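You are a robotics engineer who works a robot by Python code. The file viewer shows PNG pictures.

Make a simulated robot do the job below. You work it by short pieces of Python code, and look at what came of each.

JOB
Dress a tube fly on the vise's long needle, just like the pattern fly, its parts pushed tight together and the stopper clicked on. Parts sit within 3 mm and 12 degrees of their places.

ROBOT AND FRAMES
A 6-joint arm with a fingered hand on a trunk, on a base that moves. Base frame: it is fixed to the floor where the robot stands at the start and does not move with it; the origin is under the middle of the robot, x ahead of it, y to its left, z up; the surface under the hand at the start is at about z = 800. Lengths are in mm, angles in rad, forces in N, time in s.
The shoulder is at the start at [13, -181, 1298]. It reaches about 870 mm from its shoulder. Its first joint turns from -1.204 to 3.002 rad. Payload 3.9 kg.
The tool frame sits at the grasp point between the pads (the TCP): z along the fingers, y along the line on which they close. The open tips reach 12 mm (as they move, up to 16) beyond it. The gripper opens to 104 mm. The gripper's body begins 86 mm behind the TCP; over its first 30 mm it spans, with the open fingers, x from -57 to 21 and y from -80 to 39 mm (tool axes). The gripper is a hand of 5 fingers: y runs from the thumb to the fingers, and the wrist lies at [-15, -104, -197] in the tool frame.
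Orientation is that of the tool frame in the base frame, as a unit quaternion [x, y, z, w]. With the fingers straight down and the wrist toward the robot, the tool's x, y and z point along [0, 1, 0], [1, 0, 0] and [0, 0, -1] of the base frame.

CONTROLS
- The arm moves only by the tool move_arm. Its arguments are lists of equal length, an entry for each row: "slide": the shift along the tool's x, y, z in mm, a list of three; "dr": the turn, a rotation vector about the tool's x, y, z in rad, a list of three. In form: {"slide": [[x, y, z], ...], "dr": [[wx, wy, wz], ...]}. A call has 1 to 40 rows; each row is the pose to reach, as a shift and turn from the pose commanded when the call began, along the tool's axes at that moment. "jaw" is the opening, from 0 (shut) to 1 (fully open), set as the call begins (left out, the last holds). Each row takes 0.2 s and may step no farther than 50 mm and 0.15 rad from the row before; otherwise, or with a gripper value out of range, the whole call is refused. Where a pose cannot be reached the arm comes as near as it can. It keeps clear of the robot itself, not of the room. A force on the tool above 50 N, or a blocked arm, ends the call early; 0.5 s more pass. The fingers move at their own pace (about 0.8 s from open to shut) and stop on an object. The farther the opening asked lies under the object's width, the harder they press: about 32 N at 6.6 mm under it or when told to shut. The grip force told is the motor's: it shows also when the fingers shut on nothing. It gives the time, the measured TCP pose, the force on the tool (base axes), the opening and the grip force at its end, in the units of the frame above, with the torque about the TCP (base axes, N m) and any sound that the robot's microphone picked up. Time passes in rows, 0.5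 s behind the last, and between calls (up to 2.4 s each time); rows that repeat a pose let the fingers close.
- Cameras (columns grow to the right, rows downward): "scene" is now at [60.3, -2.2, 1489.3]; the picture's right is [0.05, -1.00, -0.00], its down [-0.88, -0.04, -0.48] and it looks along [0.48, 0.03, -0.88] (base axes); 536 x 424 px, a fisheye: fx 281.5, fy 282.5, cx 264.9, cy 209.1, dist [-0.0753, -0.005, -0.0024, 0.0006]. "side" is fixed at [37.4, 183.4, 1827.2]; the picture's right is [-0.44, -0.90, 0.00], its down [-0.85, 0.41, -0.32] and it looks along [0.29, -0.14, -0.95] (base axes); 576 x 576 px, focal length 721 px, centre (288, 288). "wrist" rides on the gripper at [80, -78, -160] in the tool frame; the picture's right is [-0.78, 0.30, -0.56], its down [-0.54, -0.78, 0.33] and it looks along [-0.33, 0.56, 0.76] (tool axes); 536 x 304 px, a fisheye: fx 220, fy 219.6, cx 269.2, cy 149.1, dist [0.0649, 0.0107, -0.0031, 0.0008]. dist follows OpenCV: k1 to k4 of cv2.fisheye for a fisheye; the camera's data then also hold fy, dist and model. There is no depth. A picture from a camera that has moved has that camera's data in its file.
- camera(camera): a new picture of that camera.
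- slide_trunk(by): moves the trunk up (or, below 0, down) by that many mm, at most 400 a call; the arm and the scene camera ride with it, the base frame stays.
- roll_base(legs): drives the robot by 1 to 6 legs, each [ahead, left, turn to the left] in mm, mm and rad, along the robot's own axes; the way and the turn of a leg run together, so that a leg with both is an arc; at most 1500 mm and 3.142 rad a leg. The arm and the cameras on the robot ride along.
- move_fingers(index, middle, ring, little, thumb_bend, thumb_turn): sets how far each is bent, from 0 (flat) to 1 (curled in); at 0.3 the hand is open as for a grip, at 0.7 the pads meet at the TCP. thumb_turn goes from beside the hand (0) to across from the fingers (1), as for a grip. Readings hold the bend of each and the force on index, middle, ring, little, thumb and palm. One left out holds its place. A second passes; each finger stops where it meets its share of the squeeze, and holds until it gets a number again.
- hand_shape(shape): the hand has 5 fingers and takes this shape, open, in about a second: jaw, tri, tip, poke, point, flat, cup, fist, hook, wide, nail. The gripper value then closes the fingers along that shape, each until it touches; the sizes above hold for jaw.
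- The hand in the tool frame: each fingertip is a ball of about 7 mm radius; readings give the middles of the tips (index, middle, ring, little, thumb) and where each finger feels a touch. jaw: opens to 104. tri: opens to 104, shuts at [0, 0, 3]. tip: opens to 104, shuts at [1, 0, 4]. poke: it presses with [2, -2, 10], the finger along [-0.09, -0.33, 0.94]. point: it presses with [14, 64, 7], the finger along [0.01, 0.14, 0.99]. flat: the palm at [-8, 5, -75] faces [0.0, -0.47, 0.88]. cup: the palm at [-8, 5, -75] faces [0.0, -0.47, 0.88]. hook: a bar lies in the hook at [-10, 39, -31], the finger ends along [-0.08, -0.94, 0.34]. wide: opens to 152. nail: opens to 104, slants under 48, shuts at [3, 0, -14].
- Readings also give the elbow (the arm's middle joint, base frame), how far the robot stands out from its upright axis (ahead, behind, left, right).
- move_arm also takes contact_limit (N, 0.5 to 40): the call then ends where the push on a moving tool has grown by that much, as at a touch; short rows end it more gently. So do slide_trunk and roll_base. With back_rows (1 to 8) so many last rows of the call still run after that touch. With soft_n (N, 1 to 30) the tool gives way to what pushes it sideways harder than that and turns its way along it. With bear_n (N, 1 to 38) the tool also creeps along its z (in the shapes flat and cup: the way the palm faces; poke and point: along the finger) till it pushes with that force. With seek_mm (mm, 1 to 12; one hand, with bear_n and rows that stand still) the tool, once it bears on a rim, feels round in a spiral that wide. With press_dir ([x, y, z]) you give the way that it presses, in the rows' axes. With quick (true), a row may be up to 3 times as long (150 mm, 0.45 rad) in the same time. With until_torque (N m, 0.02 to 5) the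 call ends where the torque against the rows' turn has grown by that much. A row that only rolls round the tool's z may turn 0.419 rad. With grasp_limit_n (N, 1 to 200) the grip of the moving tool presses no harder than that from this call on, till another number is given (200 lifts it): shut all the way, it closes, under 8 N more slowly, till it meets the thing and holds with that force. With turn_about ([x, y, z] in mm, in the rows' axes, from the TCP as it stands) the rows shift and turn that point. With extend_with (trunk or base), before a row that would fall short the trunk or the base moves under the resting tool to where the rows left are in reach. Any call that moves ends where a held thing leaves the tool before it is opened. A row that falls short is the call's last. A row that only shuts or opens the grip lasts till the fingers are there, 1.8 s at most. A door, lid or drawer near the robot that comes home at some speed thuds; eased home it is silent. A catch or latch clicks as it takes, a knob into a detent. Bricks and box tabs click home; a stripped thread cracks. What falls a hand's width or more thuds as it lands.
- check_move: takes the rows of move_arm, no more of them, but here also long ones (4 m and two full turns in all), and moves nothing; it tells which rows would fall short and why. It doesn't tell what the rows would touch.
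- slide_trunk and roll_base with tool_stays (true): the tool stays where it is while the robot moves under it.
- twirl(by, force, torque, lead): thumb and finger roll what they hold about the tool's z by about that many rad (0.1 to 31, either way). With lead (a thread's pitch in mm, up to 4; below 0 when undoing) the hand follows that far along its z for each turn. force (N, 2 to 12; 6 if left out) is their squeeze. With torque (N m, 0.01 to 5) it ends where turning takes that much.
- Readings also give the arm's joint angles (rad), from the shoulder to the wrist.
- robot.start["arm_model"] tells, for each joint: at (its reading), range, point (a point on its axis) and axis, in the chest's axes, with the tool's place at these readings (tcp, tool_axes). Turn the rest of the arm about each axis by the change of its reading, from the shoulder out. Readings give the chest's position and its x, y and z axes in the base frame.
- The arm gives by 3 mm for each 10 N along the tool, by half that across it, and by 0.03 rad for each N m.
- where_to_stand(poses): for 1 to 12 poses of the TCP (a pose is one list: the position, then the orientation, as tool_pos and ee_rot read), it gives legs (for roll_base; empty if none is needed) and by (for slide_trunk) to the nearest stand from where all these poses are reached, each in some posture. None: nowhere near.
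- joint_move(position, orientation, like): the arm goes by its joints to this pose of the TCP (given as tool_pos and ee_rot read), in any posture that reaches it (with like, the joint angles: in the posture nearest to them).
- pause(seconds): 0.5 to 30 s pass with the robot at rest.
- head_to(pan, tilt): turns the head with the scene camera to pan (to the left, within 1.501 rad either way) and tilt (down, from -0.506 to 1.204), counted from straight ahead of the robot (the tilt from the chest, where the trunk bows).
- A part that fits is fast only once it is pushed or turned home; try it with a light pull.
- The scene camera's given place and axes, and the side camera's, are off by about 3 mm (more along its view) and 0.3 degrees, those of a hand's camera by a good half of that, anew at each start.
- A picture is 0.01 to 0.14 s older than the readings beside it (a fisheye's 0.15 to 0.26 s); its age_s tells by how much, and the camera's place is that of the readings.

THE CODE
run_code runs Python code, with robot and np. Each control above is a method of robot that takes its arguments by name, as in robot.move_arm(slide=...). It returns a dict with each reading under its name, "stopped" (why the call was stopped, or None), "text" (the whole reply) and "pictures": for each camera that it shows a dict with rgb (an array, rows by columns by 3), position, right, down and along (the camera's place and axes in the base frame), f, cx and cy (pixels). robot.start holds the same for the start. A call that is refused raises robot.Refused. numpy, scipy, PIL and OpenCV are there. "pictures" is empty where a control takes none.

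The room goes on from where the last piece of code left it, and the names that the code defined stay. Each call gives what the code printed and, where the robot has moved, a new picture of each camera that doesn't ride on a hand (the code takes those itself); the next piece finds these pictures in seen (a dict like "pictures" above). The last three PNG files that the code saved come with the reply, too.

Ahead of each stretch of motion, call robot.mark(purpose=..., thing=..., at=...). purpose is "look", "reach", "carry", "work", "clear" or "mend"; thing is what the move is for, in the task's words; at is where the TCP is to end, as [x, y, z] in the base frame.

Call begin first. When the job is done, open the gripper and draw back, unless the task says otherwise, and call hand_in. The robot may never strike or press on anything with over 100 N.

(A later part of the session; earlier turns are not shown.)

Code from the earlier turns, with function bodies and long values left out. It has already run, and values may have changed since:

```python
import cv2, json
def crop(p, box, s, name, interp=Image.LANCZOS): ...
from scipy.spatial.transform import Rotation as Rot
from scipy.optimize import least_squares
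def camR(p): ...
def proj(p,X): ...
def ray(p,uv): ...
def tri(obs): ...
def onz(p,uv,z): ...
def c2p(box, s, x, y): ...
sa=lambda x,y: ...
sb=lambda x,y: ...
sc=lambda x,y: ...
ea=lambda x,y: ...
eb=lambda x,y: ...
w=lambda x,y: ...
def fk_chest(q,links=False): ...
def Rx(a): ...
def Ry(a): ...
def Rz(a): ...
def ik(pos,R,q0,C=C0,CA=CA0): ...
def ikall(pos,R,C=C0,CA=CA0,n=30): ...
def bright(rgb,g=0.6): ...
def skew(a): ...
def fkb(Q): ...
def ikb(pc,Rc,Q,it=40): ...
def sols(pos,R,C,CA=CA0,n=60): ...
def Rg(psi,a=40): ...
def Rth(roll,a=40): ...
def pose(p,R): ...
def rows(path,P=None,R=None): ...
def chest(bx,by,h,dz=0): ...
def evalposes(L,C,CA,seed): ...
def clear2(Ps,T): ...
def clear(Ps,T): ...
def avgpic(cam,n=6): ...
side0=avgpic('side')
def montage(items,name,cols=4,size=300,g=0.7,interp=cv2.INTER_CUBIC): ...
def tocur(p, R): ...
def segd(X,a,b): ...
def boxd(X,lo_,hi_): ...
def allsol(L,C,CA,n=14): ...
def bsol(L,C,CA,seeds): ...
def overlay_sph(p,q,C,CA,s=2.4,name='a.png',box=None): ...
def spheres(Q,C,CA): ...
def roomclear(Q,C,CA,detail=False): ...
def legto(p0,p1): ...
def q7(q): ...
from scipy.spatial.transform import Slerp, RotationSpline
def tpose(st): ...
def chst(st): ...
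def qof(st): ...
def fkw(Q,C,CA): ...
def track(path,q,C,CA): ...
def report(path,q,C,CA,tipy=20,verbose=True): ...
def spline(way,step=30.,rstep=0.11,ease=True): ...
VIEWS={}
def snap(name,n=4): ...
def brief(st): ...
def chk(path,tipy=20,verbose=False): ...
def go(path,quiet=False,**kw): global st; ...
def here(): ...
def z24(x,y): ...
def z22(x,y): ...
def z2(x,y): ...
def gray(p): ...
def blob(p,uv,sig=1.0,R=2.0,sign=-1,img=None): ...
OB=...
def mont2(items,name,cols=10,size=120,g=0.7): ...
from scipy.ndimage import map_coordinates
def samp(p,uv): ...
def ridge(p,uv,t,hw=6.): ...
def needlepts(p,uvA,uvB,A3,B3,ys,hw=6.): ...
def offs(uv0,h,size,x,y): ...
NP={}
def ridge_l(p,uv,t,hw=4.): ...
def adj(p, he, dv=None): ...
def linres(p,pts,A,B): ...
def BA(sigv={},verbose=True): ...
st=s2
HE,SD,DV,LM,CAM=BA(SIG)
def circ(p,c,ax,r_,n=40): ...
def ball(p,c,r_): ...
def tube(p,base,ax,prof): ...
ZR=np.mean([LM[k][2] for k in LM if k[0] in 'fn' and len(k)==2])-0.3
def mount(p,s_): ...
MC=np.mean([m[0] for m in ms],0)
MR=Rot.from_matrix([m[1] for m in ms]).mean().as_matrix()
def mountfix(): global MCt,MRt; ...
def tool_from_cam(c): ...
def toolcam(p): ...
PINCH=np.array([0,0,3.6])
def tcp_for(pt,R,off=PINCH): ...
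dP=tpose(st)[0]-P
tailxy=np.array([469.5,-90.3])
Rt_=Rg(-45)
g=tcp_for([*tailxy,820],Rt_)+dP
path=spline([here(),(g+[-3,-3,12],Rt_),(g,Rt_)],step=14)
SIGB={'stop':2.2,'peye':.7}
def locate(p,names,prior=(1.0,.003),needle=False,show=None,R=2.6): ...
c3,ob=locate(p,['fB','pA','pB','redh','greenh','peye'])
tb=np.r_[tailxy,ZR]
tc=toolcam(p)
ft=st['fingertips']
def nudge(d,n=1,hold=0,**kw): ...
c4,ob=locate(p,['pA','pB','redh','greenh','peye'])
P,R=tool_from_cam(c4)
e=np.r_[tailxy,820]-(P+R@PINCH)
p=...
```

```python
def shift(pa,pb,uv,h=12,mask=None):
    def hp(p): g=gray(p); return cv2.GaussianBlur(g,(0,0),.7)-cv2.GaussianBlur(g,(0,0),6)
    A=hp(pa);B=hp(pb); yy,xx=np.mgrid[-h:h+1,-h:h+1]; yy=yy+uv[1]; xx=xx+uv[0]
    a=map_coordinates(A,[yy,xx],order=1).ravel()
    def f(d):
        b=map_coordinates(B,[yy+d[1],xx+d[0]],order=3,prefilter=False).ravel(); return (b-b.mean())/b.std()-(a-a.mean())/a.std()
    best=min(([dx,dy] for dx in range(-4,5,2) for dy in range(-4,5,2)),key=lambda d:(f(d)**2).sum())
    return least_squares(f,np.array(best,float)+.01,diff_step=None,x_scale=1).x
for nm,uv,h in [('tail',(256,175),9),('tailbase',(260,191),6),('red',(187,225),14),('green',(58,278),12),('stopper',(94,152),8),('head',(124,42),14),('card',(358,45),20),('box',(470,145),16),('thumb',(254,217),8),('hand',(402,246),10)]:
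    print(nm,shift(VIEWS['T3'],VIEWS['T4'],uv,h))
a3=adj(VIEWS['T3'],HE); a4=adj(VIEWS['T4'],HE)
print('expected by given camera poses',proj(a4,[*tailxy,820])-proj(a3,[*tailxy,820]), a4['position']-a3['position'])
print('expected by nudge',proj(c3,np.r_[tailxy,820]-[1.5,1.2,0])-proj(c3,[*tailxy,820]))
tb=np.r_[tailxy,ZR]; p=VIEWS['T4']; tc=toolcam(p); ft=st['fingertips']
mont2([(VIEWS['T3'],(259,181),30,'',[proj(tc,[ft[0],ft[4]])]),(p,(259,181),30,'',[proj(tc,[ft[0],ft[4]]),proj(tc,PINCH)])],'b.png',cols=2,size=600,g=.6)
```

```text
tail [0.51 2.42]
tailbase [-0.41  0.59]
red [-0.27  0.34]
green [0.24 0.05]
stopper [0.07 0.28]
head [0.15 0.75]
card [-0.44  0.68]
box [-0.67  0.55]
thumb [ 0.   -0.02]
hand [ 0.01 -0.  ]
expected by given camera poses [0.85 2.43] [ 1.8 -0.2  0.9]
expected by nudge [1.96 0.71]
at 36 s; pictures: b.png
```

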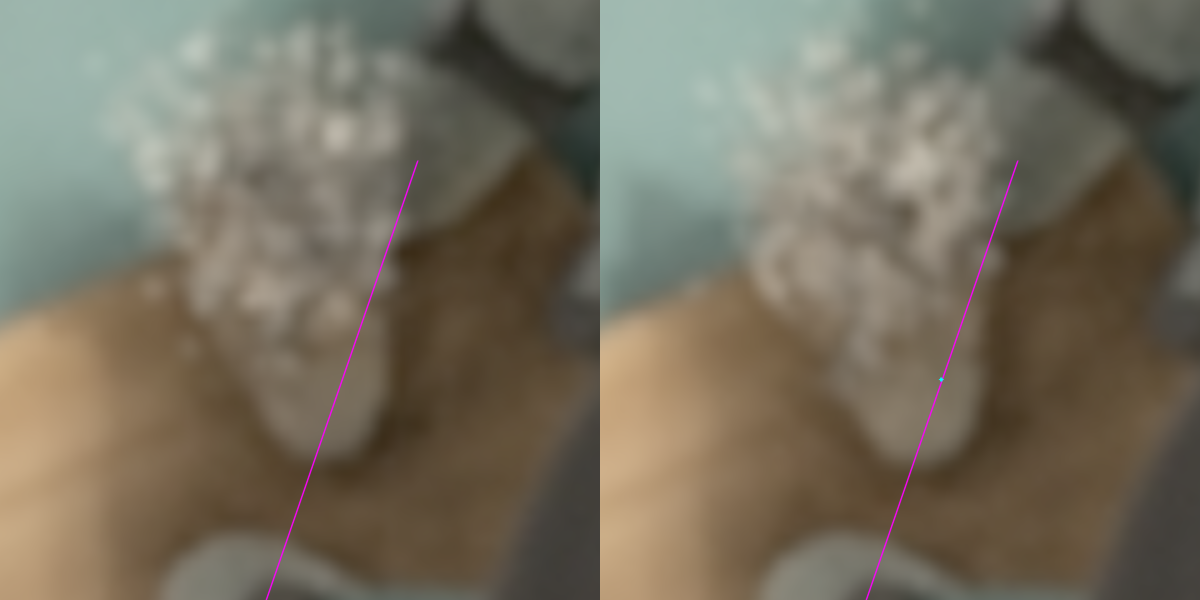

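```python
sideA=avgpic('side',3)
nudge([1.4,1.4,-0.6],hold=1)
p=snap('T4b'); c4,ob=locate(p,['pA','pB','redh','greenh','peye'])
P,R=tool_from_cam(c4); e=np.r_[tailxy,820]-(P+R@PINCH); print('left',e)
sideB=avgpic('side',3)
for nm,uv,h in [('tailbase',(260,191),6),('red',(187,225),14),('stopper',(94,152),8),('head',(124,42),14),('card',(358,45),20),('box',(470,145),16)]:
    print(nm,shift(VIEWS['T4'],p,uv,h))
for nm,uv,h in [('cam',(347,187),12),('hand',(370,170),12),('wrist',(345,250),14),('elbow',(430,460),25),('table',(281,205),10)]:
    print('side',nm,shift(sideA,sideB,uv,h))
tc=toolcam(p)
mont2([(VIEWS['T4'],(259,181),30,'',[proj(tc,[ft[0],ft[4]])]),(p,(259,181),30,'',[proj(tc,[ft[0],ft[4]]),proj(tc,PINCH)])],'b.png',cols=2,size=600,g=.6)
```

```text
{'stopped': None, 'time': 36.9, 'tool_pos': [469.4, -91.0, 820.8], 'ee_rot': [0.869, 0.36, 0.315, -0.13], 'force': [1.0, 0.3, -0.1], 'moment': [0.03, 0.02, 0.01], 'grip_width': 35.8, 'grip_force': 0.1, 'finger forces': [0.0, 0.1, 0.0, 0.0, 0.0, 0.0]}
  tips [-0.1, 24.1, 4.2] [0.0, -25.1, 2.7] q [0.421, 0.642, 0.0, 0.806, 0.747, -0.44, 0.756] trunk [-400.0, 57.0]
   joints allow a turn about the tool's z of : [0.873, 0.0]
  err [ 0.   0.4 -1.3] [0.1  0.04 0.04]
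locate [ 0.18 -1.17  1.11 -1.99 -2.07 -4.03] {'pA': [0.1, 0.1], 'pB': [0.1, 0.3], 'redh': [0.1, 0.1], 'greenh': [0.1, -0.2], 'peye': [-0.2, -0.5]}
left [ 0.19  0.34 -0.44]
tailbase [1.74 0.59]
red [1.43 0.97]
stopper [0.52 0.49]
head [ 0.69 -0.1 ]
card [1.34 0.04]
box [1.49 0.25]
side cam [-1.39  0.22]
side hand [-1.25  0.26]
side wrist [-1.34 -0.01]
side elbow [-1.57 -0.28]
side table [ 0.02 -0.01]
at 37 s; pictures: scene, side, b.png
```

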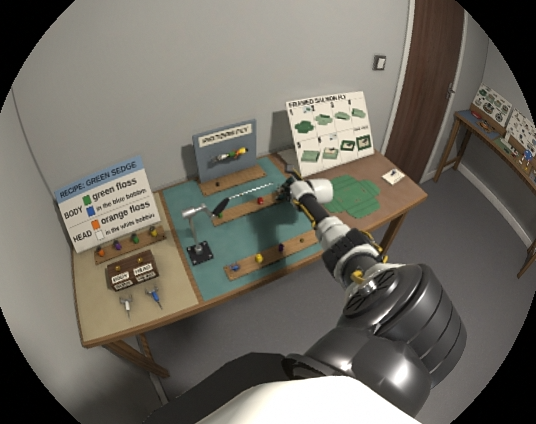

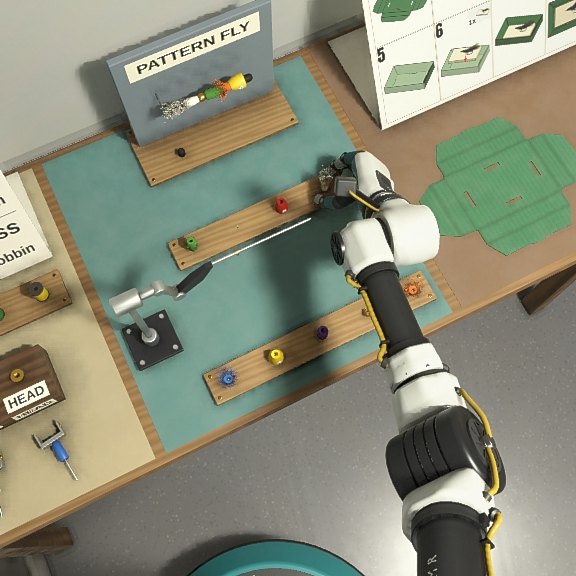

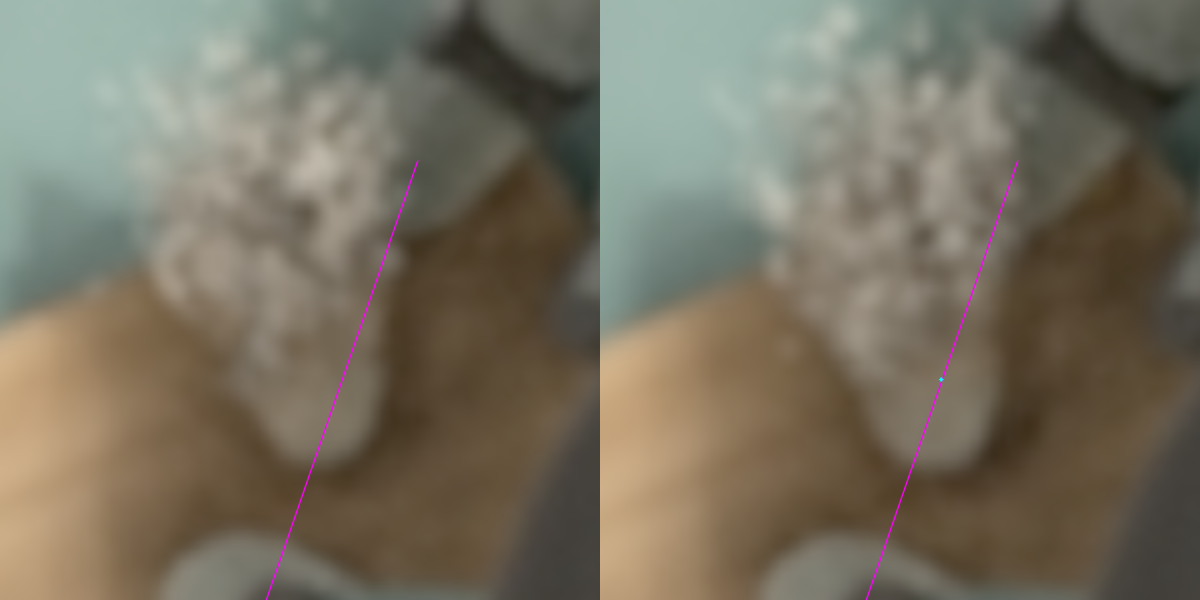

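```python
nudge([0,0,0],hold=2,jaw=0,grasp_limit_n=20); print(st['text'])
p=snap('T5')
mont2([(VIEWS['T4b'],(259,181),36,'',[]),(p,(259,181),36,'',[])],'b.png',cols=2,size=600,g=.6)
```

```text
{'stopped': None, 'time': 39.4, 'tool_pos': [468.5, -91.4, 819.9], 'ee_rot': [0.869, 0.36, 0.315, -0.129], 'force': [1.9, -0.3, -0.1], 'moment': [0.04, -0.02, 0.0], 'grip_width': 8.6, 'grip_force': 20.4, 'finger forces': [17.8, 0.0, 0.0, 0.1, 16.8, 0.1]}
  tips [1.4, 9.5, 4.6] [0.2, -10.9, 1.7] q [0.422, 0.642, 0.0, 0.805, 0.747, -0.44, 0.756] trunk [-400.0, 57.0]
   mean force : [0.51, 0.12, 0.27]
   touch : [[-0.5, 5.7, 3.3], None, None, None, [-0.3, -5.9, 1.3]]
   joints allow a turn about the tool's z of : [0.873, 0.0]
  err [-0.9 -0.4 -0.9] [-0.1  -0.04 -0.04]
time: 39.4
tool_pos: [468.5, -91.4, 819.9]
ee_rot: [0.869, 0.36, 0.315, -0.129]
force: [1.9, -0.3, -0.1]
mean force: [0.51, 0.12, 0.27]
moment: [0.04, -0.02, 0.0]
grip_width: 8.6
grip_force: 20.4
shape: tip
bend: [0.68, 0.98, 1.0, 1.0, 0.66, 1.0]
finger forces: [17.8, 0.0, 0.0, 0.1, 16.8, 0.1]
fingertips: [[1.4, 9.5, 4.6], [-8.8, -3.0, -54.5], [-24.6, -7.1, -62.8], [-36.0, -7.3, -68.6], [0.2, -10.9, 1.7]]
touch: [[-0.5, 5.7, 3.3], -, -, -, [-0.3, -5.9, 1.3]]
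joint angles: [0.422, 0.642, 0.0, 0.805, 0.747, -0.44, 0.756]
elbow: [25.3, 11.5, 1069.8]
joints allow a turn about the tool's z of: [0.873, 0.0]
trunk travel left (down, up): [-400.0, 57.0]
robot x, y, heading: [-217.6, 338.3, 0.276]
stands out: [565.0, 301.0, 286.0, 674.0]
chest position: [-243.0, 326.7, 1297.5]
chest axes: [[0.9626, 0.2708, -0.0108], [-0.2708, 0.9626, 0.004], [0.0114, -0.0009, 0.9999]]
head pan, tilt: [-0.75, 0.799]
at 39 s; pictures: scene, side, b.png
```

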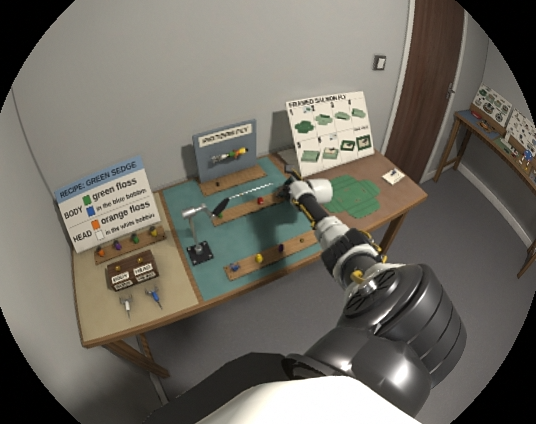

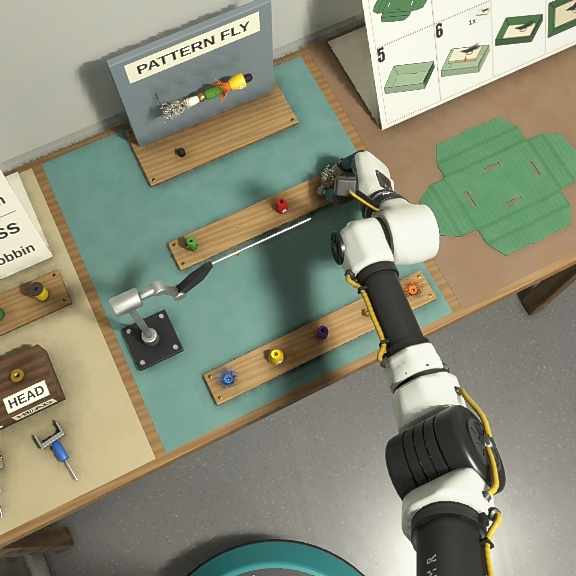

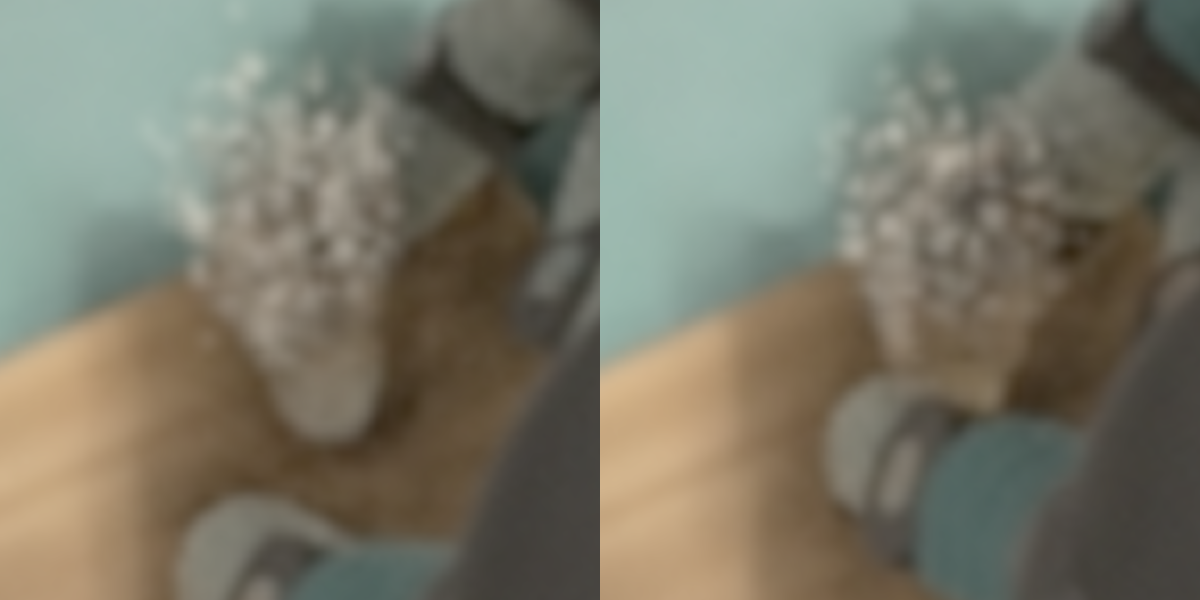

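```python
robot.mark(purpose='carry',thing='white tail',at=[366,-45,984])
nudge([0,0,30],n=5,contact_limit=8)
p=snap('T6')
mont2([(VIEWS['T5'],(259,178),36,'',[]),(p,(259,178),36,'',[])],'b.png',cols=2,size=600,g=.6)
sd=avgpic('side',3); P,R=here()
mont2([(sd,proj(sd,P),36,'',[])],'a.png',cols=1,size=600,g=.8)
```

```text
{'stopped': None, 'time': 41.8, 'tool_pos': [470.3, -90.2, 852.0], 'ee_rot': [0.869, 0.36, 0.315, -0.13], 'force': [0.5, 0.1, 0.5], 'moment': [-0.03, 0.0, -0.01], 'grip_width': 8.6, 'grip_force': 20.1, 'finger forces': [17.2, 0.0, 0.0, 0.0, 17.2, 0.0]}
  tips [1.4, 9.5, 4.6] [0.2, -10.9, 1.7] q [0.356, 0.681, 0.0, 0.958, 0.667, -0.513, 0.908] trunk [-400.0, 57.0]
   touch : [[-0.4, 5.1, 3.1], None, None, None, [-0.5, -6.3, 1.8]]
   joints allow a turn about the tool's z of : [1.047, -0.175]
  err [1.8 1.2 2.1] [0.1  0.04 0.04]
at 42 s; pictures: scene, side, b.png, a.png
```

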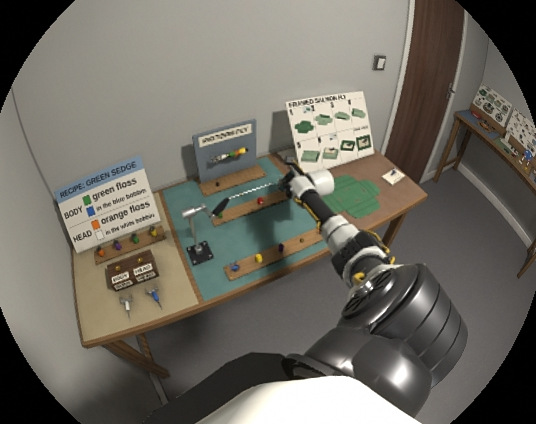

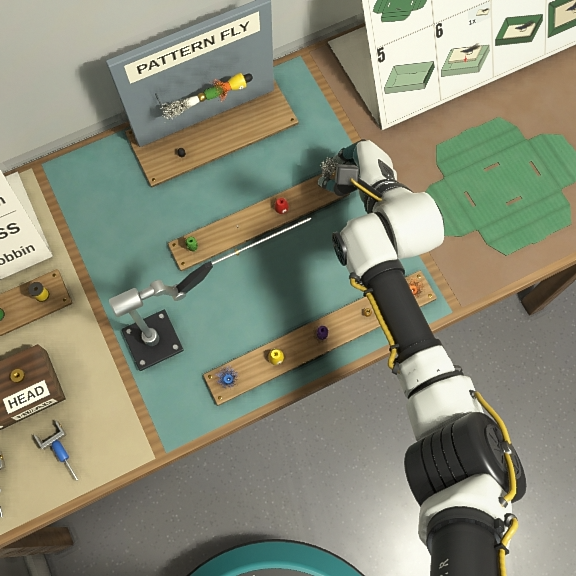

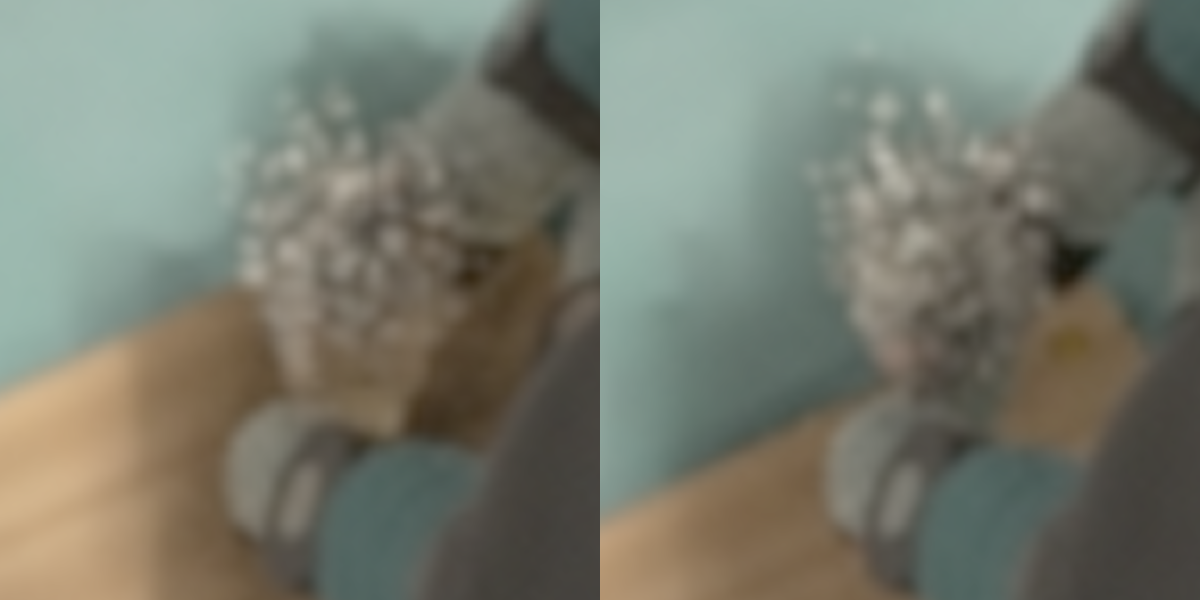

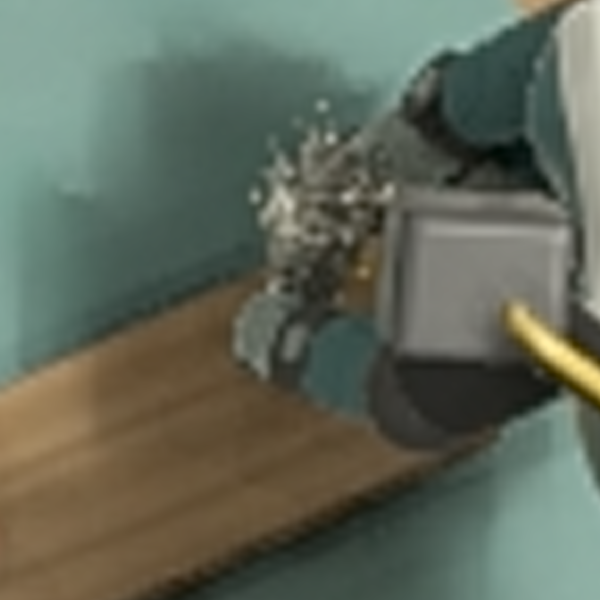

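```python
tc=toolcam(VIEWS['T6'])
P,R=tool_from_cam(c4); b_t=R.T@(np.r_[tailxy,ZR]-P); u_t=R.T@[0,0,1]; print('before closing',b_t,u_t)
def tailmodel(c,b,u): return tube(c,b,u,[(1,4.2),(22,6),(36,9),(50,11.5)])+[proj(c,[b,b+55*u])]
def U(a,t=0): u=np.array([np.sin(np.radians(a)),np.tan(np.radians(t)),-np.cos(np.radians(a))]); return u/np.linalg.norm(u)
u1=U(35,1); c1=np.array([-1.2,-.5,1.6])
mont2([(VIEWS['T4b'],(259,178),30,'',tailmodel(tc,b_t,u_t)),(VIEWS['T6'],(262,178),30,'',tailmodel(tc,c1-13*u1,u1))],'a.png',cols=2,size=600,g=.7)
def Rthu(roll,u):
    a=np.degrees(np.arctan2(u[0],-u[2])); R=Rth(roll,a); v=R@u
    return Rot.align_vectors([[0,1,0]],[v])[0].as_matrix()@R
for roll in (40,50,60):
    Rr=Rthu(roll,u1); print(roll)
    report(spline([([366,-65,984],Rr),([366,85,984],Rr)]),np.array([0,.4,1.4,-1.5,-1,1.5]),*chst(st),verbose=False)
    Q=track([([366,85,984],Rr)]*3,np.array([0,.4,1.4,-1.5,-1,1.5]),*chst(st))[0]; print(roomclear(Q[-1:],*chst(st),detail=True).round())
```

```text
before closing [-8.24 -0.15 14.03] [ 0.64  0.   -0.77]
40
n6 e0.0 m0.49 sv72 body20 room11 tips-5 dq0.49 [ 0.11  0.09  1.49 -1.52 -0.97  0.89]
[[357. 277. 193. 167. 142. 122. 103.  99. 109. 116.  62.  50.  74.  55.  37.  15.  39.  41.  17.  16.  26.]]
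50
n6 e0.0 m0.52 sv74 body27 room12 tips-5 dq0.18 [ 0.1   0.11  1.41 -1.71 -1.    1.2 ]
[[358. 279. 191. 161. 130. 102.  79. 100. 106. 116.  63.  44.  74.  55.  37.  16.  39.  41.  17.  15.  25.]]
60
n6 e0.0 m0.53 sv77 body32 room12 tips-5 dq0.14 [ 0.11  0.13  1.32 -1.88 -1.07  1.48]
[[356. 275. 186. 152. 117.  83.  55. 101. 102. 108.  63.  34.  70.  56.  37.  16.  39.  41.  17.  15.  23.]]
at 42 s; pictures: a.png
```

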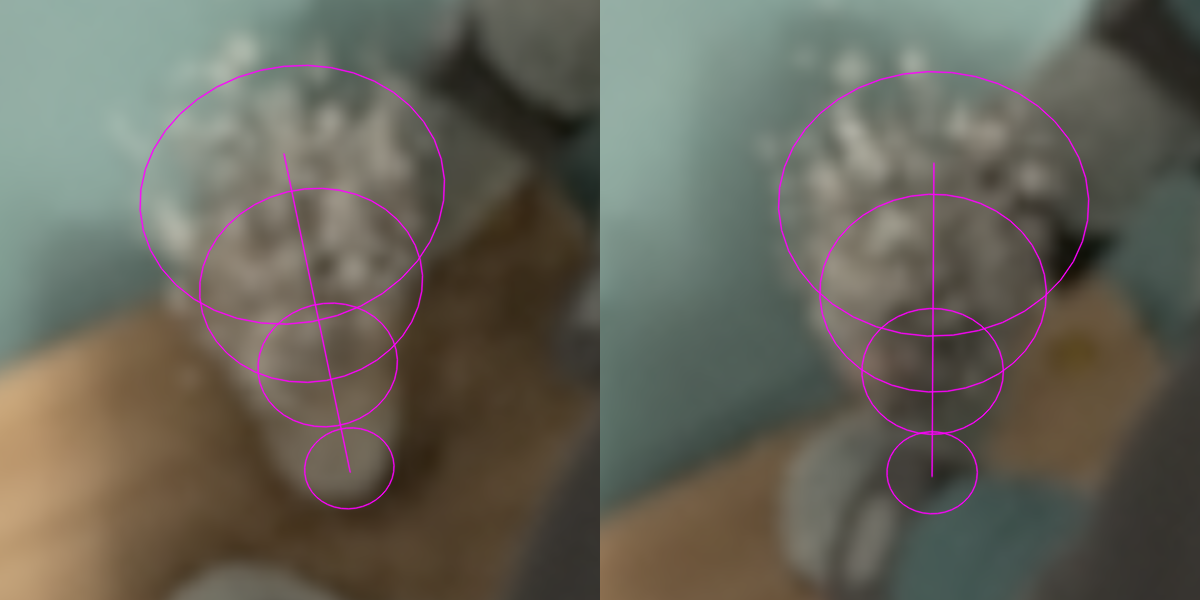

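```python
c1=np.array([-0.8,-.6,1.9]); u1=U(35,1)
Rr=Rthu(55,u1)
pre=tcp_for([365.8,-60,984.2],Rr,c1)
Rm=Slerp([0,1],Rot.from_matrix([here()[1],Rr]))
way=[here(),([455,-97,895],Rm(.15).as_matrix()),([410,-95,950],Rm(.55).as_matrix()),(pre,Rr)]
path=spline(way,step=32,rstep=.125); chk(path,12,True)
for p_,R in path[::2]:
    d=side0['position']-p_; print(R.T@d/np.linalg.norm(d))
```

```text
0 [467. -92. 864.] [ 0.32  0.69  1.01  0.55 -0.52  0.99] e0.0 m0.98 sv44 body164 room31 tips164 dq0.11
1 [462. -95. 879.] [ 0.27  0.7   1.1   0.4  -0.55  1.12] e0.0 m1.07 sv50 body167 room37 tips153 dq0.16
2 [456. -97. 893.] [ 0.22  0.71  1.19  0.24 -0.58  1.23] e0.0 m1.11 sv56 body168 room45 tips142 dq0.16
3 [449. -97. 905.] [ 0.17  0.71  1.26  0.07 -0.62  1.32] e0.0 m1.11 sv61 body168 room46 tips132 dq0.17
4 [441. -97. 916.] [ 0.13  0.7   1.32 -0.09 -0.67  1.39] e0.0 m1.10 sv64 body167 room41 tips122 dq0.16
5 [433. -96. 927.] [ 0.09  0.69  1.37 -0.25 -0.72  1.43] e0.0 m1.09 sv65 body165 room35 tips113 dq0.16
6 [424. -96. 936.] [ 0.06  0.67  1.41 -0.41 -0.76  1.45] e0.0 m1.07 sv66 body162 room27 tips104 dq0.16
7 [415. -95. 945.] [ 0.04  0.65  1.43 -0.56 -0.81  1.46] e0.0 m1.05 sv67 body158 room21 tips97 dq0.15
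8 [407. -95. 953.] [ 0.03  0.63  1.44 -0.7  -0.85  1.47] e0.0 m1.03 sv68 body152 room18 tips90 dq0.15
9 [399. -92. 960.] [ 0.02  0.6   1.44 -0.85 -0.88  1.47] e0.0 m1.00 sv68 body146 room15 tips83 dq0.14
10 [392. -87. 967.] [ 0.01  0.57  1.44 -0.99 -0.91  1.47] e0.0 m0.97 sv69 body140 room15 tips76 dq0.14
11 [385. -81. 972.] [ 0.    0.54  1.43 -1.12 -0.93  1.47] e0.0 m0.95 sv70 body134 room17 tips68 dq0.14
12 [379. -74. 977.] [-0.01  0.52  1.41 -1.25 -0.95  1.47] e0.0 m0.92 sv71 body129 room18 tips61 dq0.13
13 [374. -68. 980.] [-0.01  0.5   1.4  -1.36 -0.97  1.47] e0.0 m0.90 sv73 body124 room19 tips54 dq0.11
14 [369. -62. 983.] [-0.01  0.49  1.38 -1.45 -0.99  1.48] e0.0 m0.89 sv74 body121 room20 tips48 dq0.09
15 [366. -58. 985.] [-0.01  0.48  1.36 -1.52 -1.    1.48] e0.0 m0.88 sv75 body118 room21 tips43 dq0.07
[ 0.47 -0.42 -0.78]
[ 0.41 -0.31 -0.86]
[ 0.3  -0.15 -0.94]
[ 0.16  0.03 -0.99]
[-0.01  0.2  -0.98]
[-0.18  0.35 -0.92]
[-0.35  0.46 -0.82]
[-0.47  0.52 -0.71]
at 42 s; pictures: none, as the robot has not moved
```

```python
way=[here(),([452,-103,897],Rm(.12).as_matrix()),([398,-108,952],Rm(.55).as_matrix()),(pre,Rr)]
path=spline(way,step=32,rstep=.125); Q=chk(path,12); print(roomclear(Q,*chst(st)).round())
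assert roomclear(Q,*chst(st)).min()>19
go(path)
p=snap('N0'); crop(bright(p['rgb'],.8),(0,0,536,304),2.4,'a.png')
```

```text
n16 e0.0 m0.88 sv45 body118 room21 tips43 dq0.16 [-0.01  0.48  1.36 -1.52 -1.    1.48]
[36. 47. 56. 59. 52. 45. 41. 37. 35. 32. 29. 28. 24. 22. 22. 21.]
{'stopped': None, 'time': 46.1, 'tool_pos': [363.1, -60.2, 985.4], 'ee_rot': [0.701, 0.41, 0.001, 0.583], 'force': [0.3, 0.6, 0.4], 'moment': [0.02, 0.04, 0.01], 'grip_width': 8.4, 'grip_force': 20.1, 'finger forces': [17.6, 0.0, 0.0, 0.0, 17.7, 0.0]}
  tips [1.4, 9.5, 4.6] [1.1, -9.9, 3.2] q [-0.023, 0.476, 0.0, 1.381, -1.52, -1.004, 1.473] trunk [-400.0, 57.0]
   touch : [[-1.0, 5.8, 3.6], None, None, None, [0.0, -5.5, 1.9]]
   joints allow a turn about the tool's z of : [1.92, -3.84]
  err [-2.67 -2.23  0.49] [0.15 0.04 0.13]
at 46 s; pictures: scene, side, a.png
```

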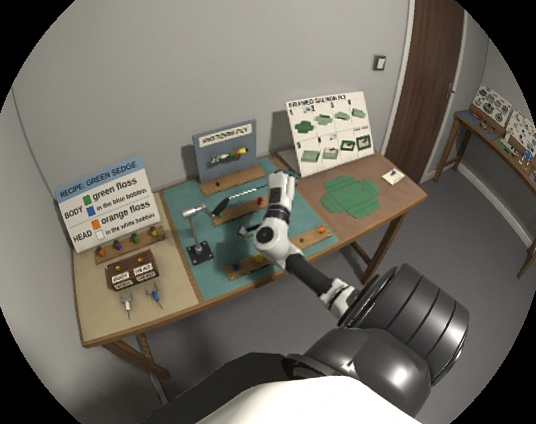

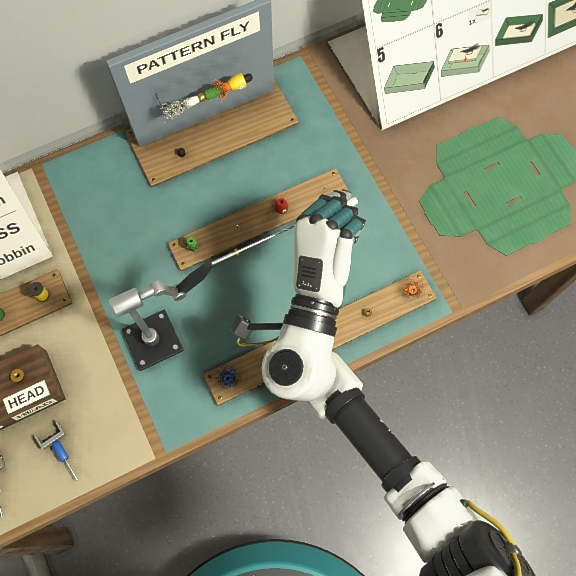

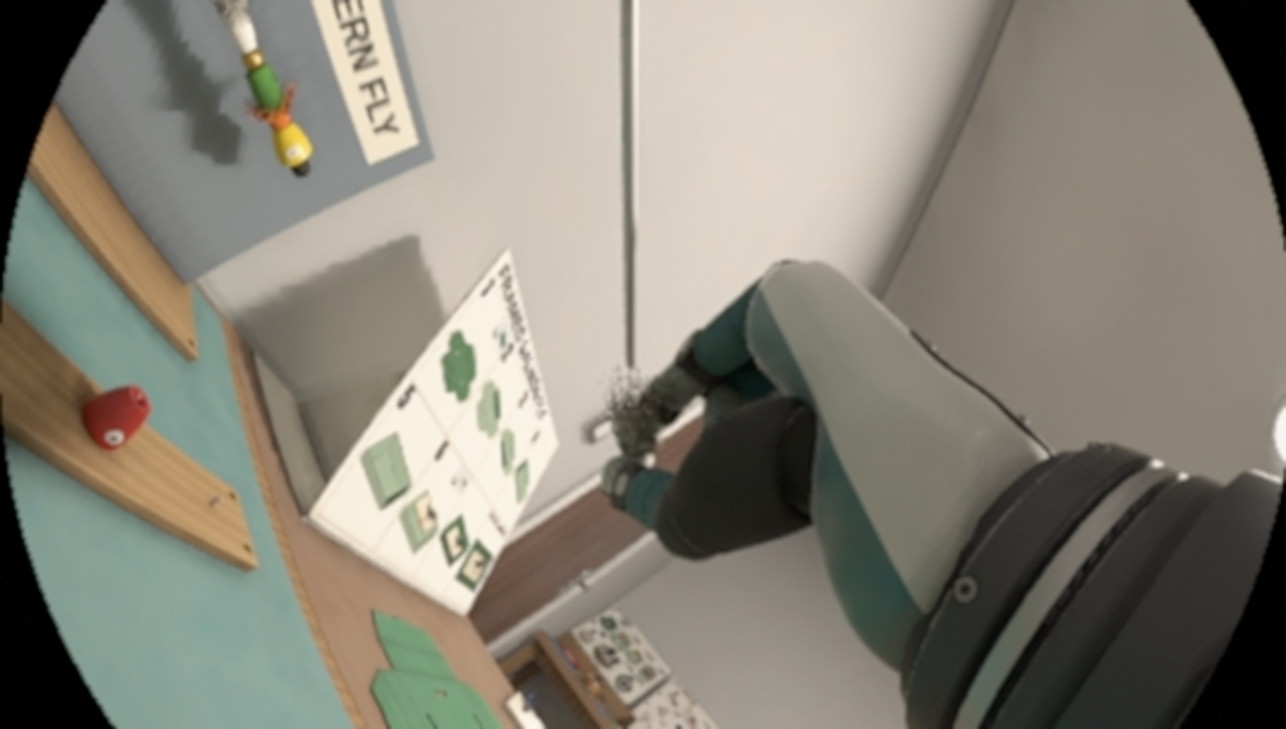

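```python
p=VIEWS['N0']
cN,ob=locate(p,['fC','fD','pB','redh','peye'],R=3.5)
tc=toolcam(p)
def nline(c): return proj(c,[LM['tip']+(LM['col']-LM['tip'])*t for t in np.linspace(0,1,12)])
mont2([(p,(263,166),36,'',[]),(p,(263,166),36,'',tailmodel(tc,c1-13*u1,u1)+[nline(cN),proj(cN,LM['tip'])])],'a.png',cols=2,size=620,g=.9)
mont2([(p,uv,9,k) for k,uv in ob.items()]+[(p,z24(216,501),9,'pin',[])],'b.png',cols=6,size=200)
g=gray(p)
for v in (5,30,60,80,95,105,120,135,145,150,153,156): print(v,g[v,255:271].round().astype(int))
```

```text
locate [-0.35  0.43  0.36 -1.05  3.31 -0.89] {'fC': [-0.3, 0.3], 'fD': [-0.1, 0.2], 'pB': [0.6, 0.4], 'redh': [0.8, -0.3], 'peye': [-1.1, -2.6]}
5 [194 195 187 157 116  94  90  99 151 217 236 214 200 199 199 200]
30 [195 196 191 166 125  99  92 106 154 208 225 206 197 198 199 200]
60 [194 194 195 178 138 102  89  96 138 190 213 202 194 196 196 197]
80 [193 194 194 184 155 114  90  93 134 187 210 201 194 194 195 195]
95 [195 196 197 189 162 118  91  82  96 139 178 195 197 196 196 197]
105 [195 196 197 193 166 122  93  78  91 143 185 198 198 196 197 197]
120 [195 196 197 194 172 133  95  74  92 143 184 197 197 196 197 197]
135 [194 194 195 195 183 149 103  77  96 146 185 197 197 196 196 197]
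145 [193 194 195 195 187 155 106  78  96 146 185 196 196 196 196 196]
150 [194 194 193 196 193 168 117  82  95 144 183 196 197 196 197 197]
153 [187 182 169 175 190 188 163 128 131 156 173 183 193 197 196 196]
156 [188 186 177 173 181 183 169 160 176 185 178 178 189 192 188 190]
at 46 s; pictures: a.png, b.png
```

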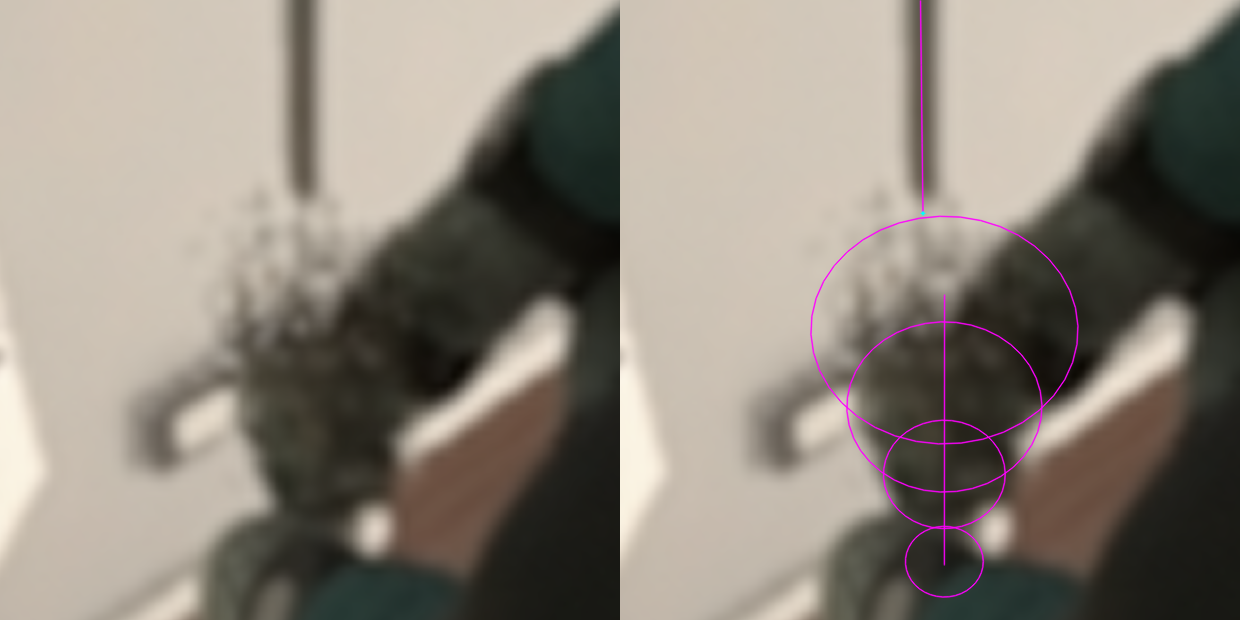

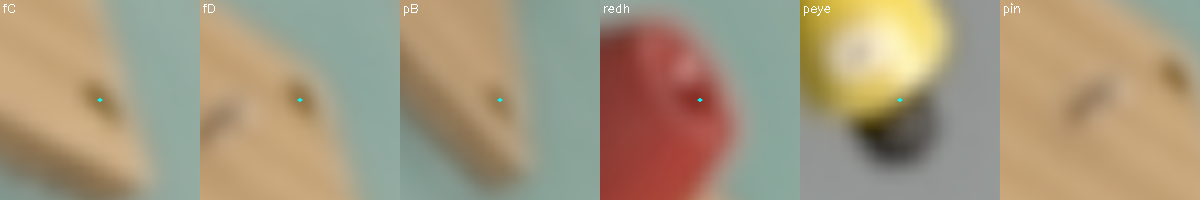

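```python
def cdark(p,uv,R=6.):
    g=gray(p); uv=np.array(uv,float); yy,xx=np.mgrid[0:g.shape[0],0:g.shape[1]]
    for i in range(4):
        m=(xx-uv[0])**2+(yy-uv[1])**2<R*R; v=g[m]; hi_=np.percentile(v,88); w_=np.clip(hi_-0.15*(hi_-v.min())-v,0,None)
        uv=np.array([(w_*xx[m]).sum(),(w_*yy[m]).sum()])/w_.sum()
    return tuple(uv)
CD={'d5':{'T0':(z24(447,94),7),'T1':(z24(602,100),8.5),'T2':(z24(735,77),10),'N0':(z24(406,398),7.5),'S0':(z22(526,210),7.5),'side':(z2(762,110),8.5)},
'd6':{'T0':(z24(525,48),5.5),'T1':(z24(708,60),7.5),'T2':(z24(867,50),9),'N0':(z24(441,450),6),'side':(z2(878,61),8.5)},
'd1':{'N0':(z24(488,289),5),'S0':(z22(622,88),7.5)}}
OB['N0']={k:ob[k] for k in ('fC','fD','pB')}
OB['N0']['peye']=blob(p,offs(ob['peye'],9,200,58,52),sig=.7,R=1)
OB['N0']['tip']=(262.4,154.2)
for v in ('T3','T4b'):
    OB[v]=locate(VIEWS[v],['pA','pB','redh','greenh','peye'])[1]
for k,d in CD.items():
    for v,(uv,R_) in d.items(): OB[v][k]=cdark(VIEWS[v],uv,R_)
def needle_edges(p,u0,vs):
    # centre between the two outer edges of an upright needle on a plain wall
    g=gray(p); out=[]
    for v in vs:
        s=np.arange(u0-9,u0+9.01,.05); row=g[v-2:v+3].mean(0); c=map_coordinates(row,[s],order=3)
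        bg=np.linspace(c[:30].mean(),c[-30:].mean(),len(s)); d=c-bg; k=d.argmin()
        l=s[:k][np.where(d[:k]>d[k]*.42)[0][-1]]; j=k+d[k:].argmax()
        if d[j]>8: r_=s[j:][np.where(d[j:]<d[j]*.5)[0][0]]
        else: r_=s[k:][np.where(d[k:]>d[k]*.42)[0][0]]
        out.append(((l+r_)/2,v,r_-l))
    return np.array(out)
ne=needle_edges(p,262,[5,20,35,50,65,80,105,115,125,135,144]); print(ne)
NP['N0']=[(u,v) for u,v,w_ in ne if v>100]
SIG={v:(0.9,.003) for v in OB}; SIG['S0']=(1.5,.003)
HE,SD,DV,LM,CAM=BA(SIG); mountfix()
for v in OB: print(v,{k:(proj(CAM[v],LM[k])-OB[v][k]).round(1).tolist() for k in OB[v] if k in LM and np.abs(proj(CAM[v],LM[k])-OB[v][k]).max()>.45})
print(linres(CAM['N0'],[(u,v) for u,v,w_ in ne],LM['tip'],LM['col']))
P,R=tool_from_cam(CAM['N0']); print('entry in map',P+R@(c1+9*u1),'axis',R@u1,'reading-map',here()[0]-P)
```

```text
locate [ 0.56  0.2   0.68 -0.85 -0.96 -3.83] {'pA': [0.3, 0.1], 'pB': [-0.0, 0.0], 'redh': [0.0, 0.2], 'greenh': [-0.1, -0.2], 'peye': [-0.1, -0.2]}
locate [ 0.18 -1.17  1.11 -1.99 -2.07 -4.03] {'pA': [0.1, 0.1], 'pB': [0.1, 0.3], 'redh': [0.1, 0.1], 'greenh': [0.1, -0.2], 'peye': [-0.2, -0.5]}
[[262.03   5.     7.75]
 [262.    20.     7.6 ]
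 [262.1   35.     7.3 ]
 [262.2   50.     7.2 ]
 [262.28  65.     7.15]
 [262.48  80.     6.75]
 [261.78 105.     4.65]
 [261.88 115.     4.35]
 [262.   125.     4.1 ]
 [262.05 135.     3.9 ]
 [262.1  144.     3.8 ]]
he [ 0.15  0.65 -0.23  1.    0.44  1.77] +- [0.73 0.82 0.8  1.64 1.67 1.84]
side [-0.79  0.29  0.69  3.08 -0.64  1.54] +- [1.85 1.71 2.18 1.72 1.82 2.02]
rms 1.3926766598139864
T0 [ 0.07 -0.27 -0.56  0.33  2.48 -0.39]
T1 [-0.14  1.12 -0.81 -1.    0.79 -0.33]
T2 [-0.05 -0.05  0.39  4.33 -2.67  7.67]
S0 [-0.64 -1.32  0.8  -1.27  0.3   3.1 ]
N0 [-0.25  0.07 -0.06  0.88 -0.04 -3.59]
T3 [ 0.53  0.45  0.14  0.55 -0.25 -1.45]
T4b [ 0.06 -0.88  0.64 -0.47 -1.43 -1.94]
col [364.44  96.32 984.29] [1.04 0.79 0.77]
d1 [ 656.94 -236.95 1026.44] [1.87 1.21 1.23]
d5 [ 586.89 -238.    912.78] [1.54 1.12 1.19]
d6 [ 587.28 -337.89  912.44] [1.56 1.33 1.23]
fA [486.03 159.09 808.01] [1.34 0.94 0.99]
fB [452.18 158.71 807.95] [1.24 0.93 0.97]
fC [ 454.4  -114.72  808.05] [1.18 0.85 0.95]
fD [ 488.11 -114.56  807.91] [1.22 0.86 0.96]
goldh [260.56 -55.61 817.32] [1.22 0.93 1.75]
greenh [468.   134.09 835.76] [1.23 0.94 1.06]
nC [ 244.67 -151.58  808.03] [1.21 0.98 0.99]
orh [ 261.27 -130.11  818.39] [1.18 0.93 1.75]
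pA [602.19 144.67 807.9 ] [1.45 0.99 1.19]
pB [602.91 -98.34 808.65] [1.47 0.9  1.15]
peye [617.55 -23.75 924.71] [1.61 0.83 0.91]
purph [260.42  20.39 835.09] [1.17 0.84 1.58]
redh [468.54 -15.9  830.97] [1.25 0.79 1.33]
tip [365.38  -8.37 984.29] [1.01 0.71 0.78]
T0 {'redh': [-0.5, 0.1]}
T1 {}
T2 {}
S0 {'d5': [0.0, -0.9]}
side {'purph': [0.3, 0.5], 'd5': [-0.9, -0.5]}
N0 {'d5': [4.9, 3.8]}
T3 {}
T4b {}
[ 0.41  0.4   0.5   0.58  0.62  0.77 -0.05 -0.01  0.04  0.   -0.03]
entry in map [362.54 -50.92 983.6 ] axis [0. 1. 0.] reading-map [ 0.59 -2.3   1.11]
at 46 s; pictures: none, as the robot has not moved
```

```python
OB['N0'].pop('d5')
HE,SD,DV,LM,CAM=BA(SIG,verbose=False); mountfix(); print(HE,LM['tip'],LM['col'])
print({k:(proj(CAM['N0'],LM[k])-OB['N0'][k]).round(1).tolist() for k in OB['N0'] if k in LM})
def ndir(): d=LM['col']-LM['tip']; return d/np.linalg.norm(d)
def onneedle(s): return LM['tip']+s*ndir()
P,R=tool_from_cam(CAM['N0']); ent=P+R@(c1+9*u1); d=onneedle(-9)-ent; print(ent,d)
P0,R0_=here(); lat=d-ndir()*(d@ndir()); ax=d-lat
go([(P0+lat*min(1,t*2)+ax*t,R0_) for t in (.15,.4,.7,.92,1)],contact_limit=3)
p=snap('N1')
def trackobs(pa,oba,pb,pred,h=7):
    # follow landmarks from picture pa to pb by patch matching
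    def hp(p): g=gray(p); return cv2.GaussianBlur(g,(0,0),.6)-cv2.GaussianBlur(g,(0,0),5)
    A=hp(pa);B=hp(pb); out={}
    for k,uv in oba.items():
        if k not in pred: continue
        yy,xx=np.mgrid[-h:h+1,-h:h+1]; w_=np.exp(-(xx**2+yy**2)/(2*(h*.55)**2)).ravel()
        a=map_coordinates(A,[yy+uv[1],xx+uv[0]],order=1).ravel(); a=(a-a.mean())/a.std()
        def f(d):
            b=map_coordinates(B,[yy+d[1],xx+d[0]],order=1).ravel(); return ((b-b.mean())/(b.std()+1e-6)-a)*w_
        best=min((np.array(pred[k])+[dx,dy] for dx in range(-4,5) for dy in range(-4,5)),key=lambda d:(f(d)**2).sum())
        r_=least_squares(lambda x:f(best+x),np.array([.01,.01]),diff_step=None,jac='3-point')
        if 2*r_.cost/np.sum(w_**2)<.35 and 3<best[1]<300: out[k]=best+r_.x
    return out
def relocate(p,ref,npts=None,tip=None,prior=(1.0,.003),names=None):
    cr=CAM[ref]; c=adj(p,HE)
    oba={k:proj(cr,LM[k]) for k in (names or OB[ref]) if k in LM and k not in('tip','col')}
    ob=trackobs(VIEWS[ref],oba,p,{k:proj(c,LM[k]) for k in oba})
    def f(x):
        c=adj(p,HE,x*[1,1,1,1e-3,1e-3,1e-3])
        r_=[x[:3]/prior[0],x[3:]*1e-3/prior[1]]+[(proj(c,LM[k])-ob[k])/.25 for k in ob]
        if npts is not None and len(npts): r_.append(linres(c,npts,LM['tip'],LM['col'])/(.1*np.sqrt(len(npts))))
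        if tip is not None: r_.append((proj(c,LM['tip'])-tip)/.3)
        return np.concatenate(r_)
    r_=least_squares(f,np.zeros(6),loss='soft_l1',f_scale=1.5); c=adj(p,HE,r_.x*[1,1,1,1e-3,1e-3,1e-3])
    print('reloc',r_.x,{k:(proj(c,LM[k])-ob[k]).round(1).tolist() for k in ob})
    return c
ne=needle_edges(p,264,[20,50,80,105,115,125,135,144]); print(ne)
mont2([(p,(263,160),40,'',[])],'a.png',cols=1,size=640,g=.9)
```

```text
[ 0.12  0.72 -0.14  0.    0.    0.  ] [365.54  -8.28 984.15] [364.58  96.43 984.19]
{'fC': [-0.1, 0.1], 'fD': [-0.0, -0.1], 'pB': [0.0, -0.0], 'peye': [-0.0, 0.1], 'tip': [-0.1, -0.1], 'd6': [0.1, -0.0], 'd1': [-0.0, 0.1]}
[362.81 -50.92 983.57] [ 2.82 33.64  0.58]
{'stopped': None, 'time': 48.0, 'tool_pos': [366.2, -26.5, 984.5], 'ee_rot': [0.702, 0.409, 0.002, 0.584], 'force': [0.3, 0.0, -0.3], 'moment': [0.03, 0.04, -0.01], 'grip_width': 7.9, 'grip_force': 8.7, 'finger forces': [7.0, 0.0, 0.0, 0.0, 7.2, 0.1]}
  tips [1.3, 8.0, 3.9] [0.6, -13.1, 2.7] q [0.012, 0.394, 0.0, 1.389, -1.578, -1.005, 1.424] trunk [-400.0, 57.0]
   touch : [[1.1, 3.8, 2.8], None, None, None, [-0.1, -7.3, 2.4]]
   joints allow a turn about the tool's z of : [1.92, -3.84]
  err [ 0.28  0.06 -1.48] [ 0.03 -0.19 -0.06]
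Traceback (most recent call last):
  File "code51", line 38, in <module>
    ne=needle_edges(p,264,[20,50,80,105,115,125,135,144]); print(ne)
  File "code50", line 25, in needle_edges
    if d[j]>8: r_=s[j:][np.where(d[j:]<d[j]*.5)[0][0]]
                        ~~~~~~~~~~~~~~~~~~~~~~~~~~^^^
IndexError: index 0 is out of bounds for axis 0 with size 0
at 48 s; pictures: scene, side
```

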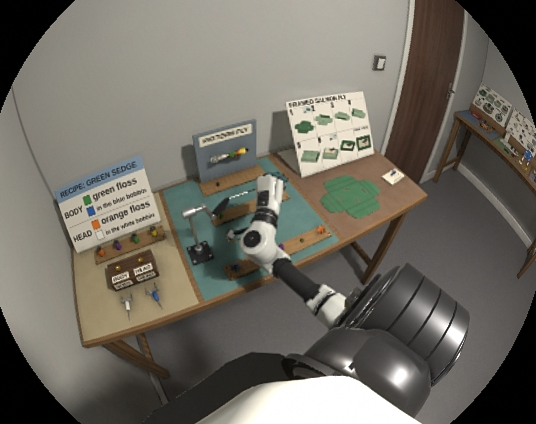

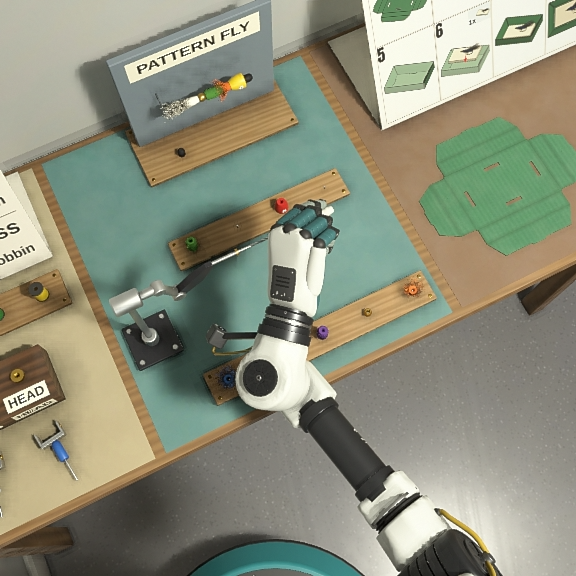

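```python
p=VIEWS['N1']; tc=toolcam(p)
print(st['text'])
mont2([(VIEWS['N0'],(266,176),40,'',[]),(p,(266,176),40,'',[])],'a.png',cols=2,size=620,g=.65)
crop(bright(p['rgb'],.8),(0,0,536,304),2.4,'b.png')
print(shift(VIEWS['N0'],p,(260,201),7),shift(VIEWS['N0'],p,(283,163),8))
```

```text
time: 48.0
tool_pos: [366.2, -26.5, 984.5]
ee_rot: [0.702, 0.409, 0.002, 0.584]
force: [0.3, 0.0, -0.3]
moment: [0.03, 0.04, -0.01]
grip_width: 7.9
grip_force: 8.7
shape: tip
bend: [0.69, 1.0, 1.0, 1.0, 0.66, 1.0]
finger forces: [7.0, 0.0, 0.0, 0.0, 7.2, 0.1]
fingertips: [[1.3, 8.0, 3.9], [-8.8, -2.7, -59.5], [-25.2, -4.5, -65.9], [-36.9, -6.8, -71.5], [0.6, -13.1, 2.7]]
touch: [[1.1, 3.8, 2.8], -, -, -, [-0.1, -7.3, 2.4]]
joint angles: [0.012, 0.394, 0.0, 1.389, -1.578, -1.005, 1.424]
elbow: [-92.5, 54.8, 992.5]
joints allow a turn about the tool's z of: [1.92, -3.84]
trunk travel left (down, up): [-400.0, 57.0]
robot x, y, heading: [-217.6, 338.3, 0.276]
stands out: [488.0, 301.0, 286.0, 525.0]
chest position: [-244.7, 328.5, 1296.3]
chest axes: [[0.9626, 0.2708, -0.01], [-0.2708, 0.9626, 0.003], [0.0105, -0.0002, 0.9999]]
head pan, tilt: [-0.75, 0.799]
[-1.14  2.07] [-0.89 -0.09]
at 48 s; pictures: a.png, b.png
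```

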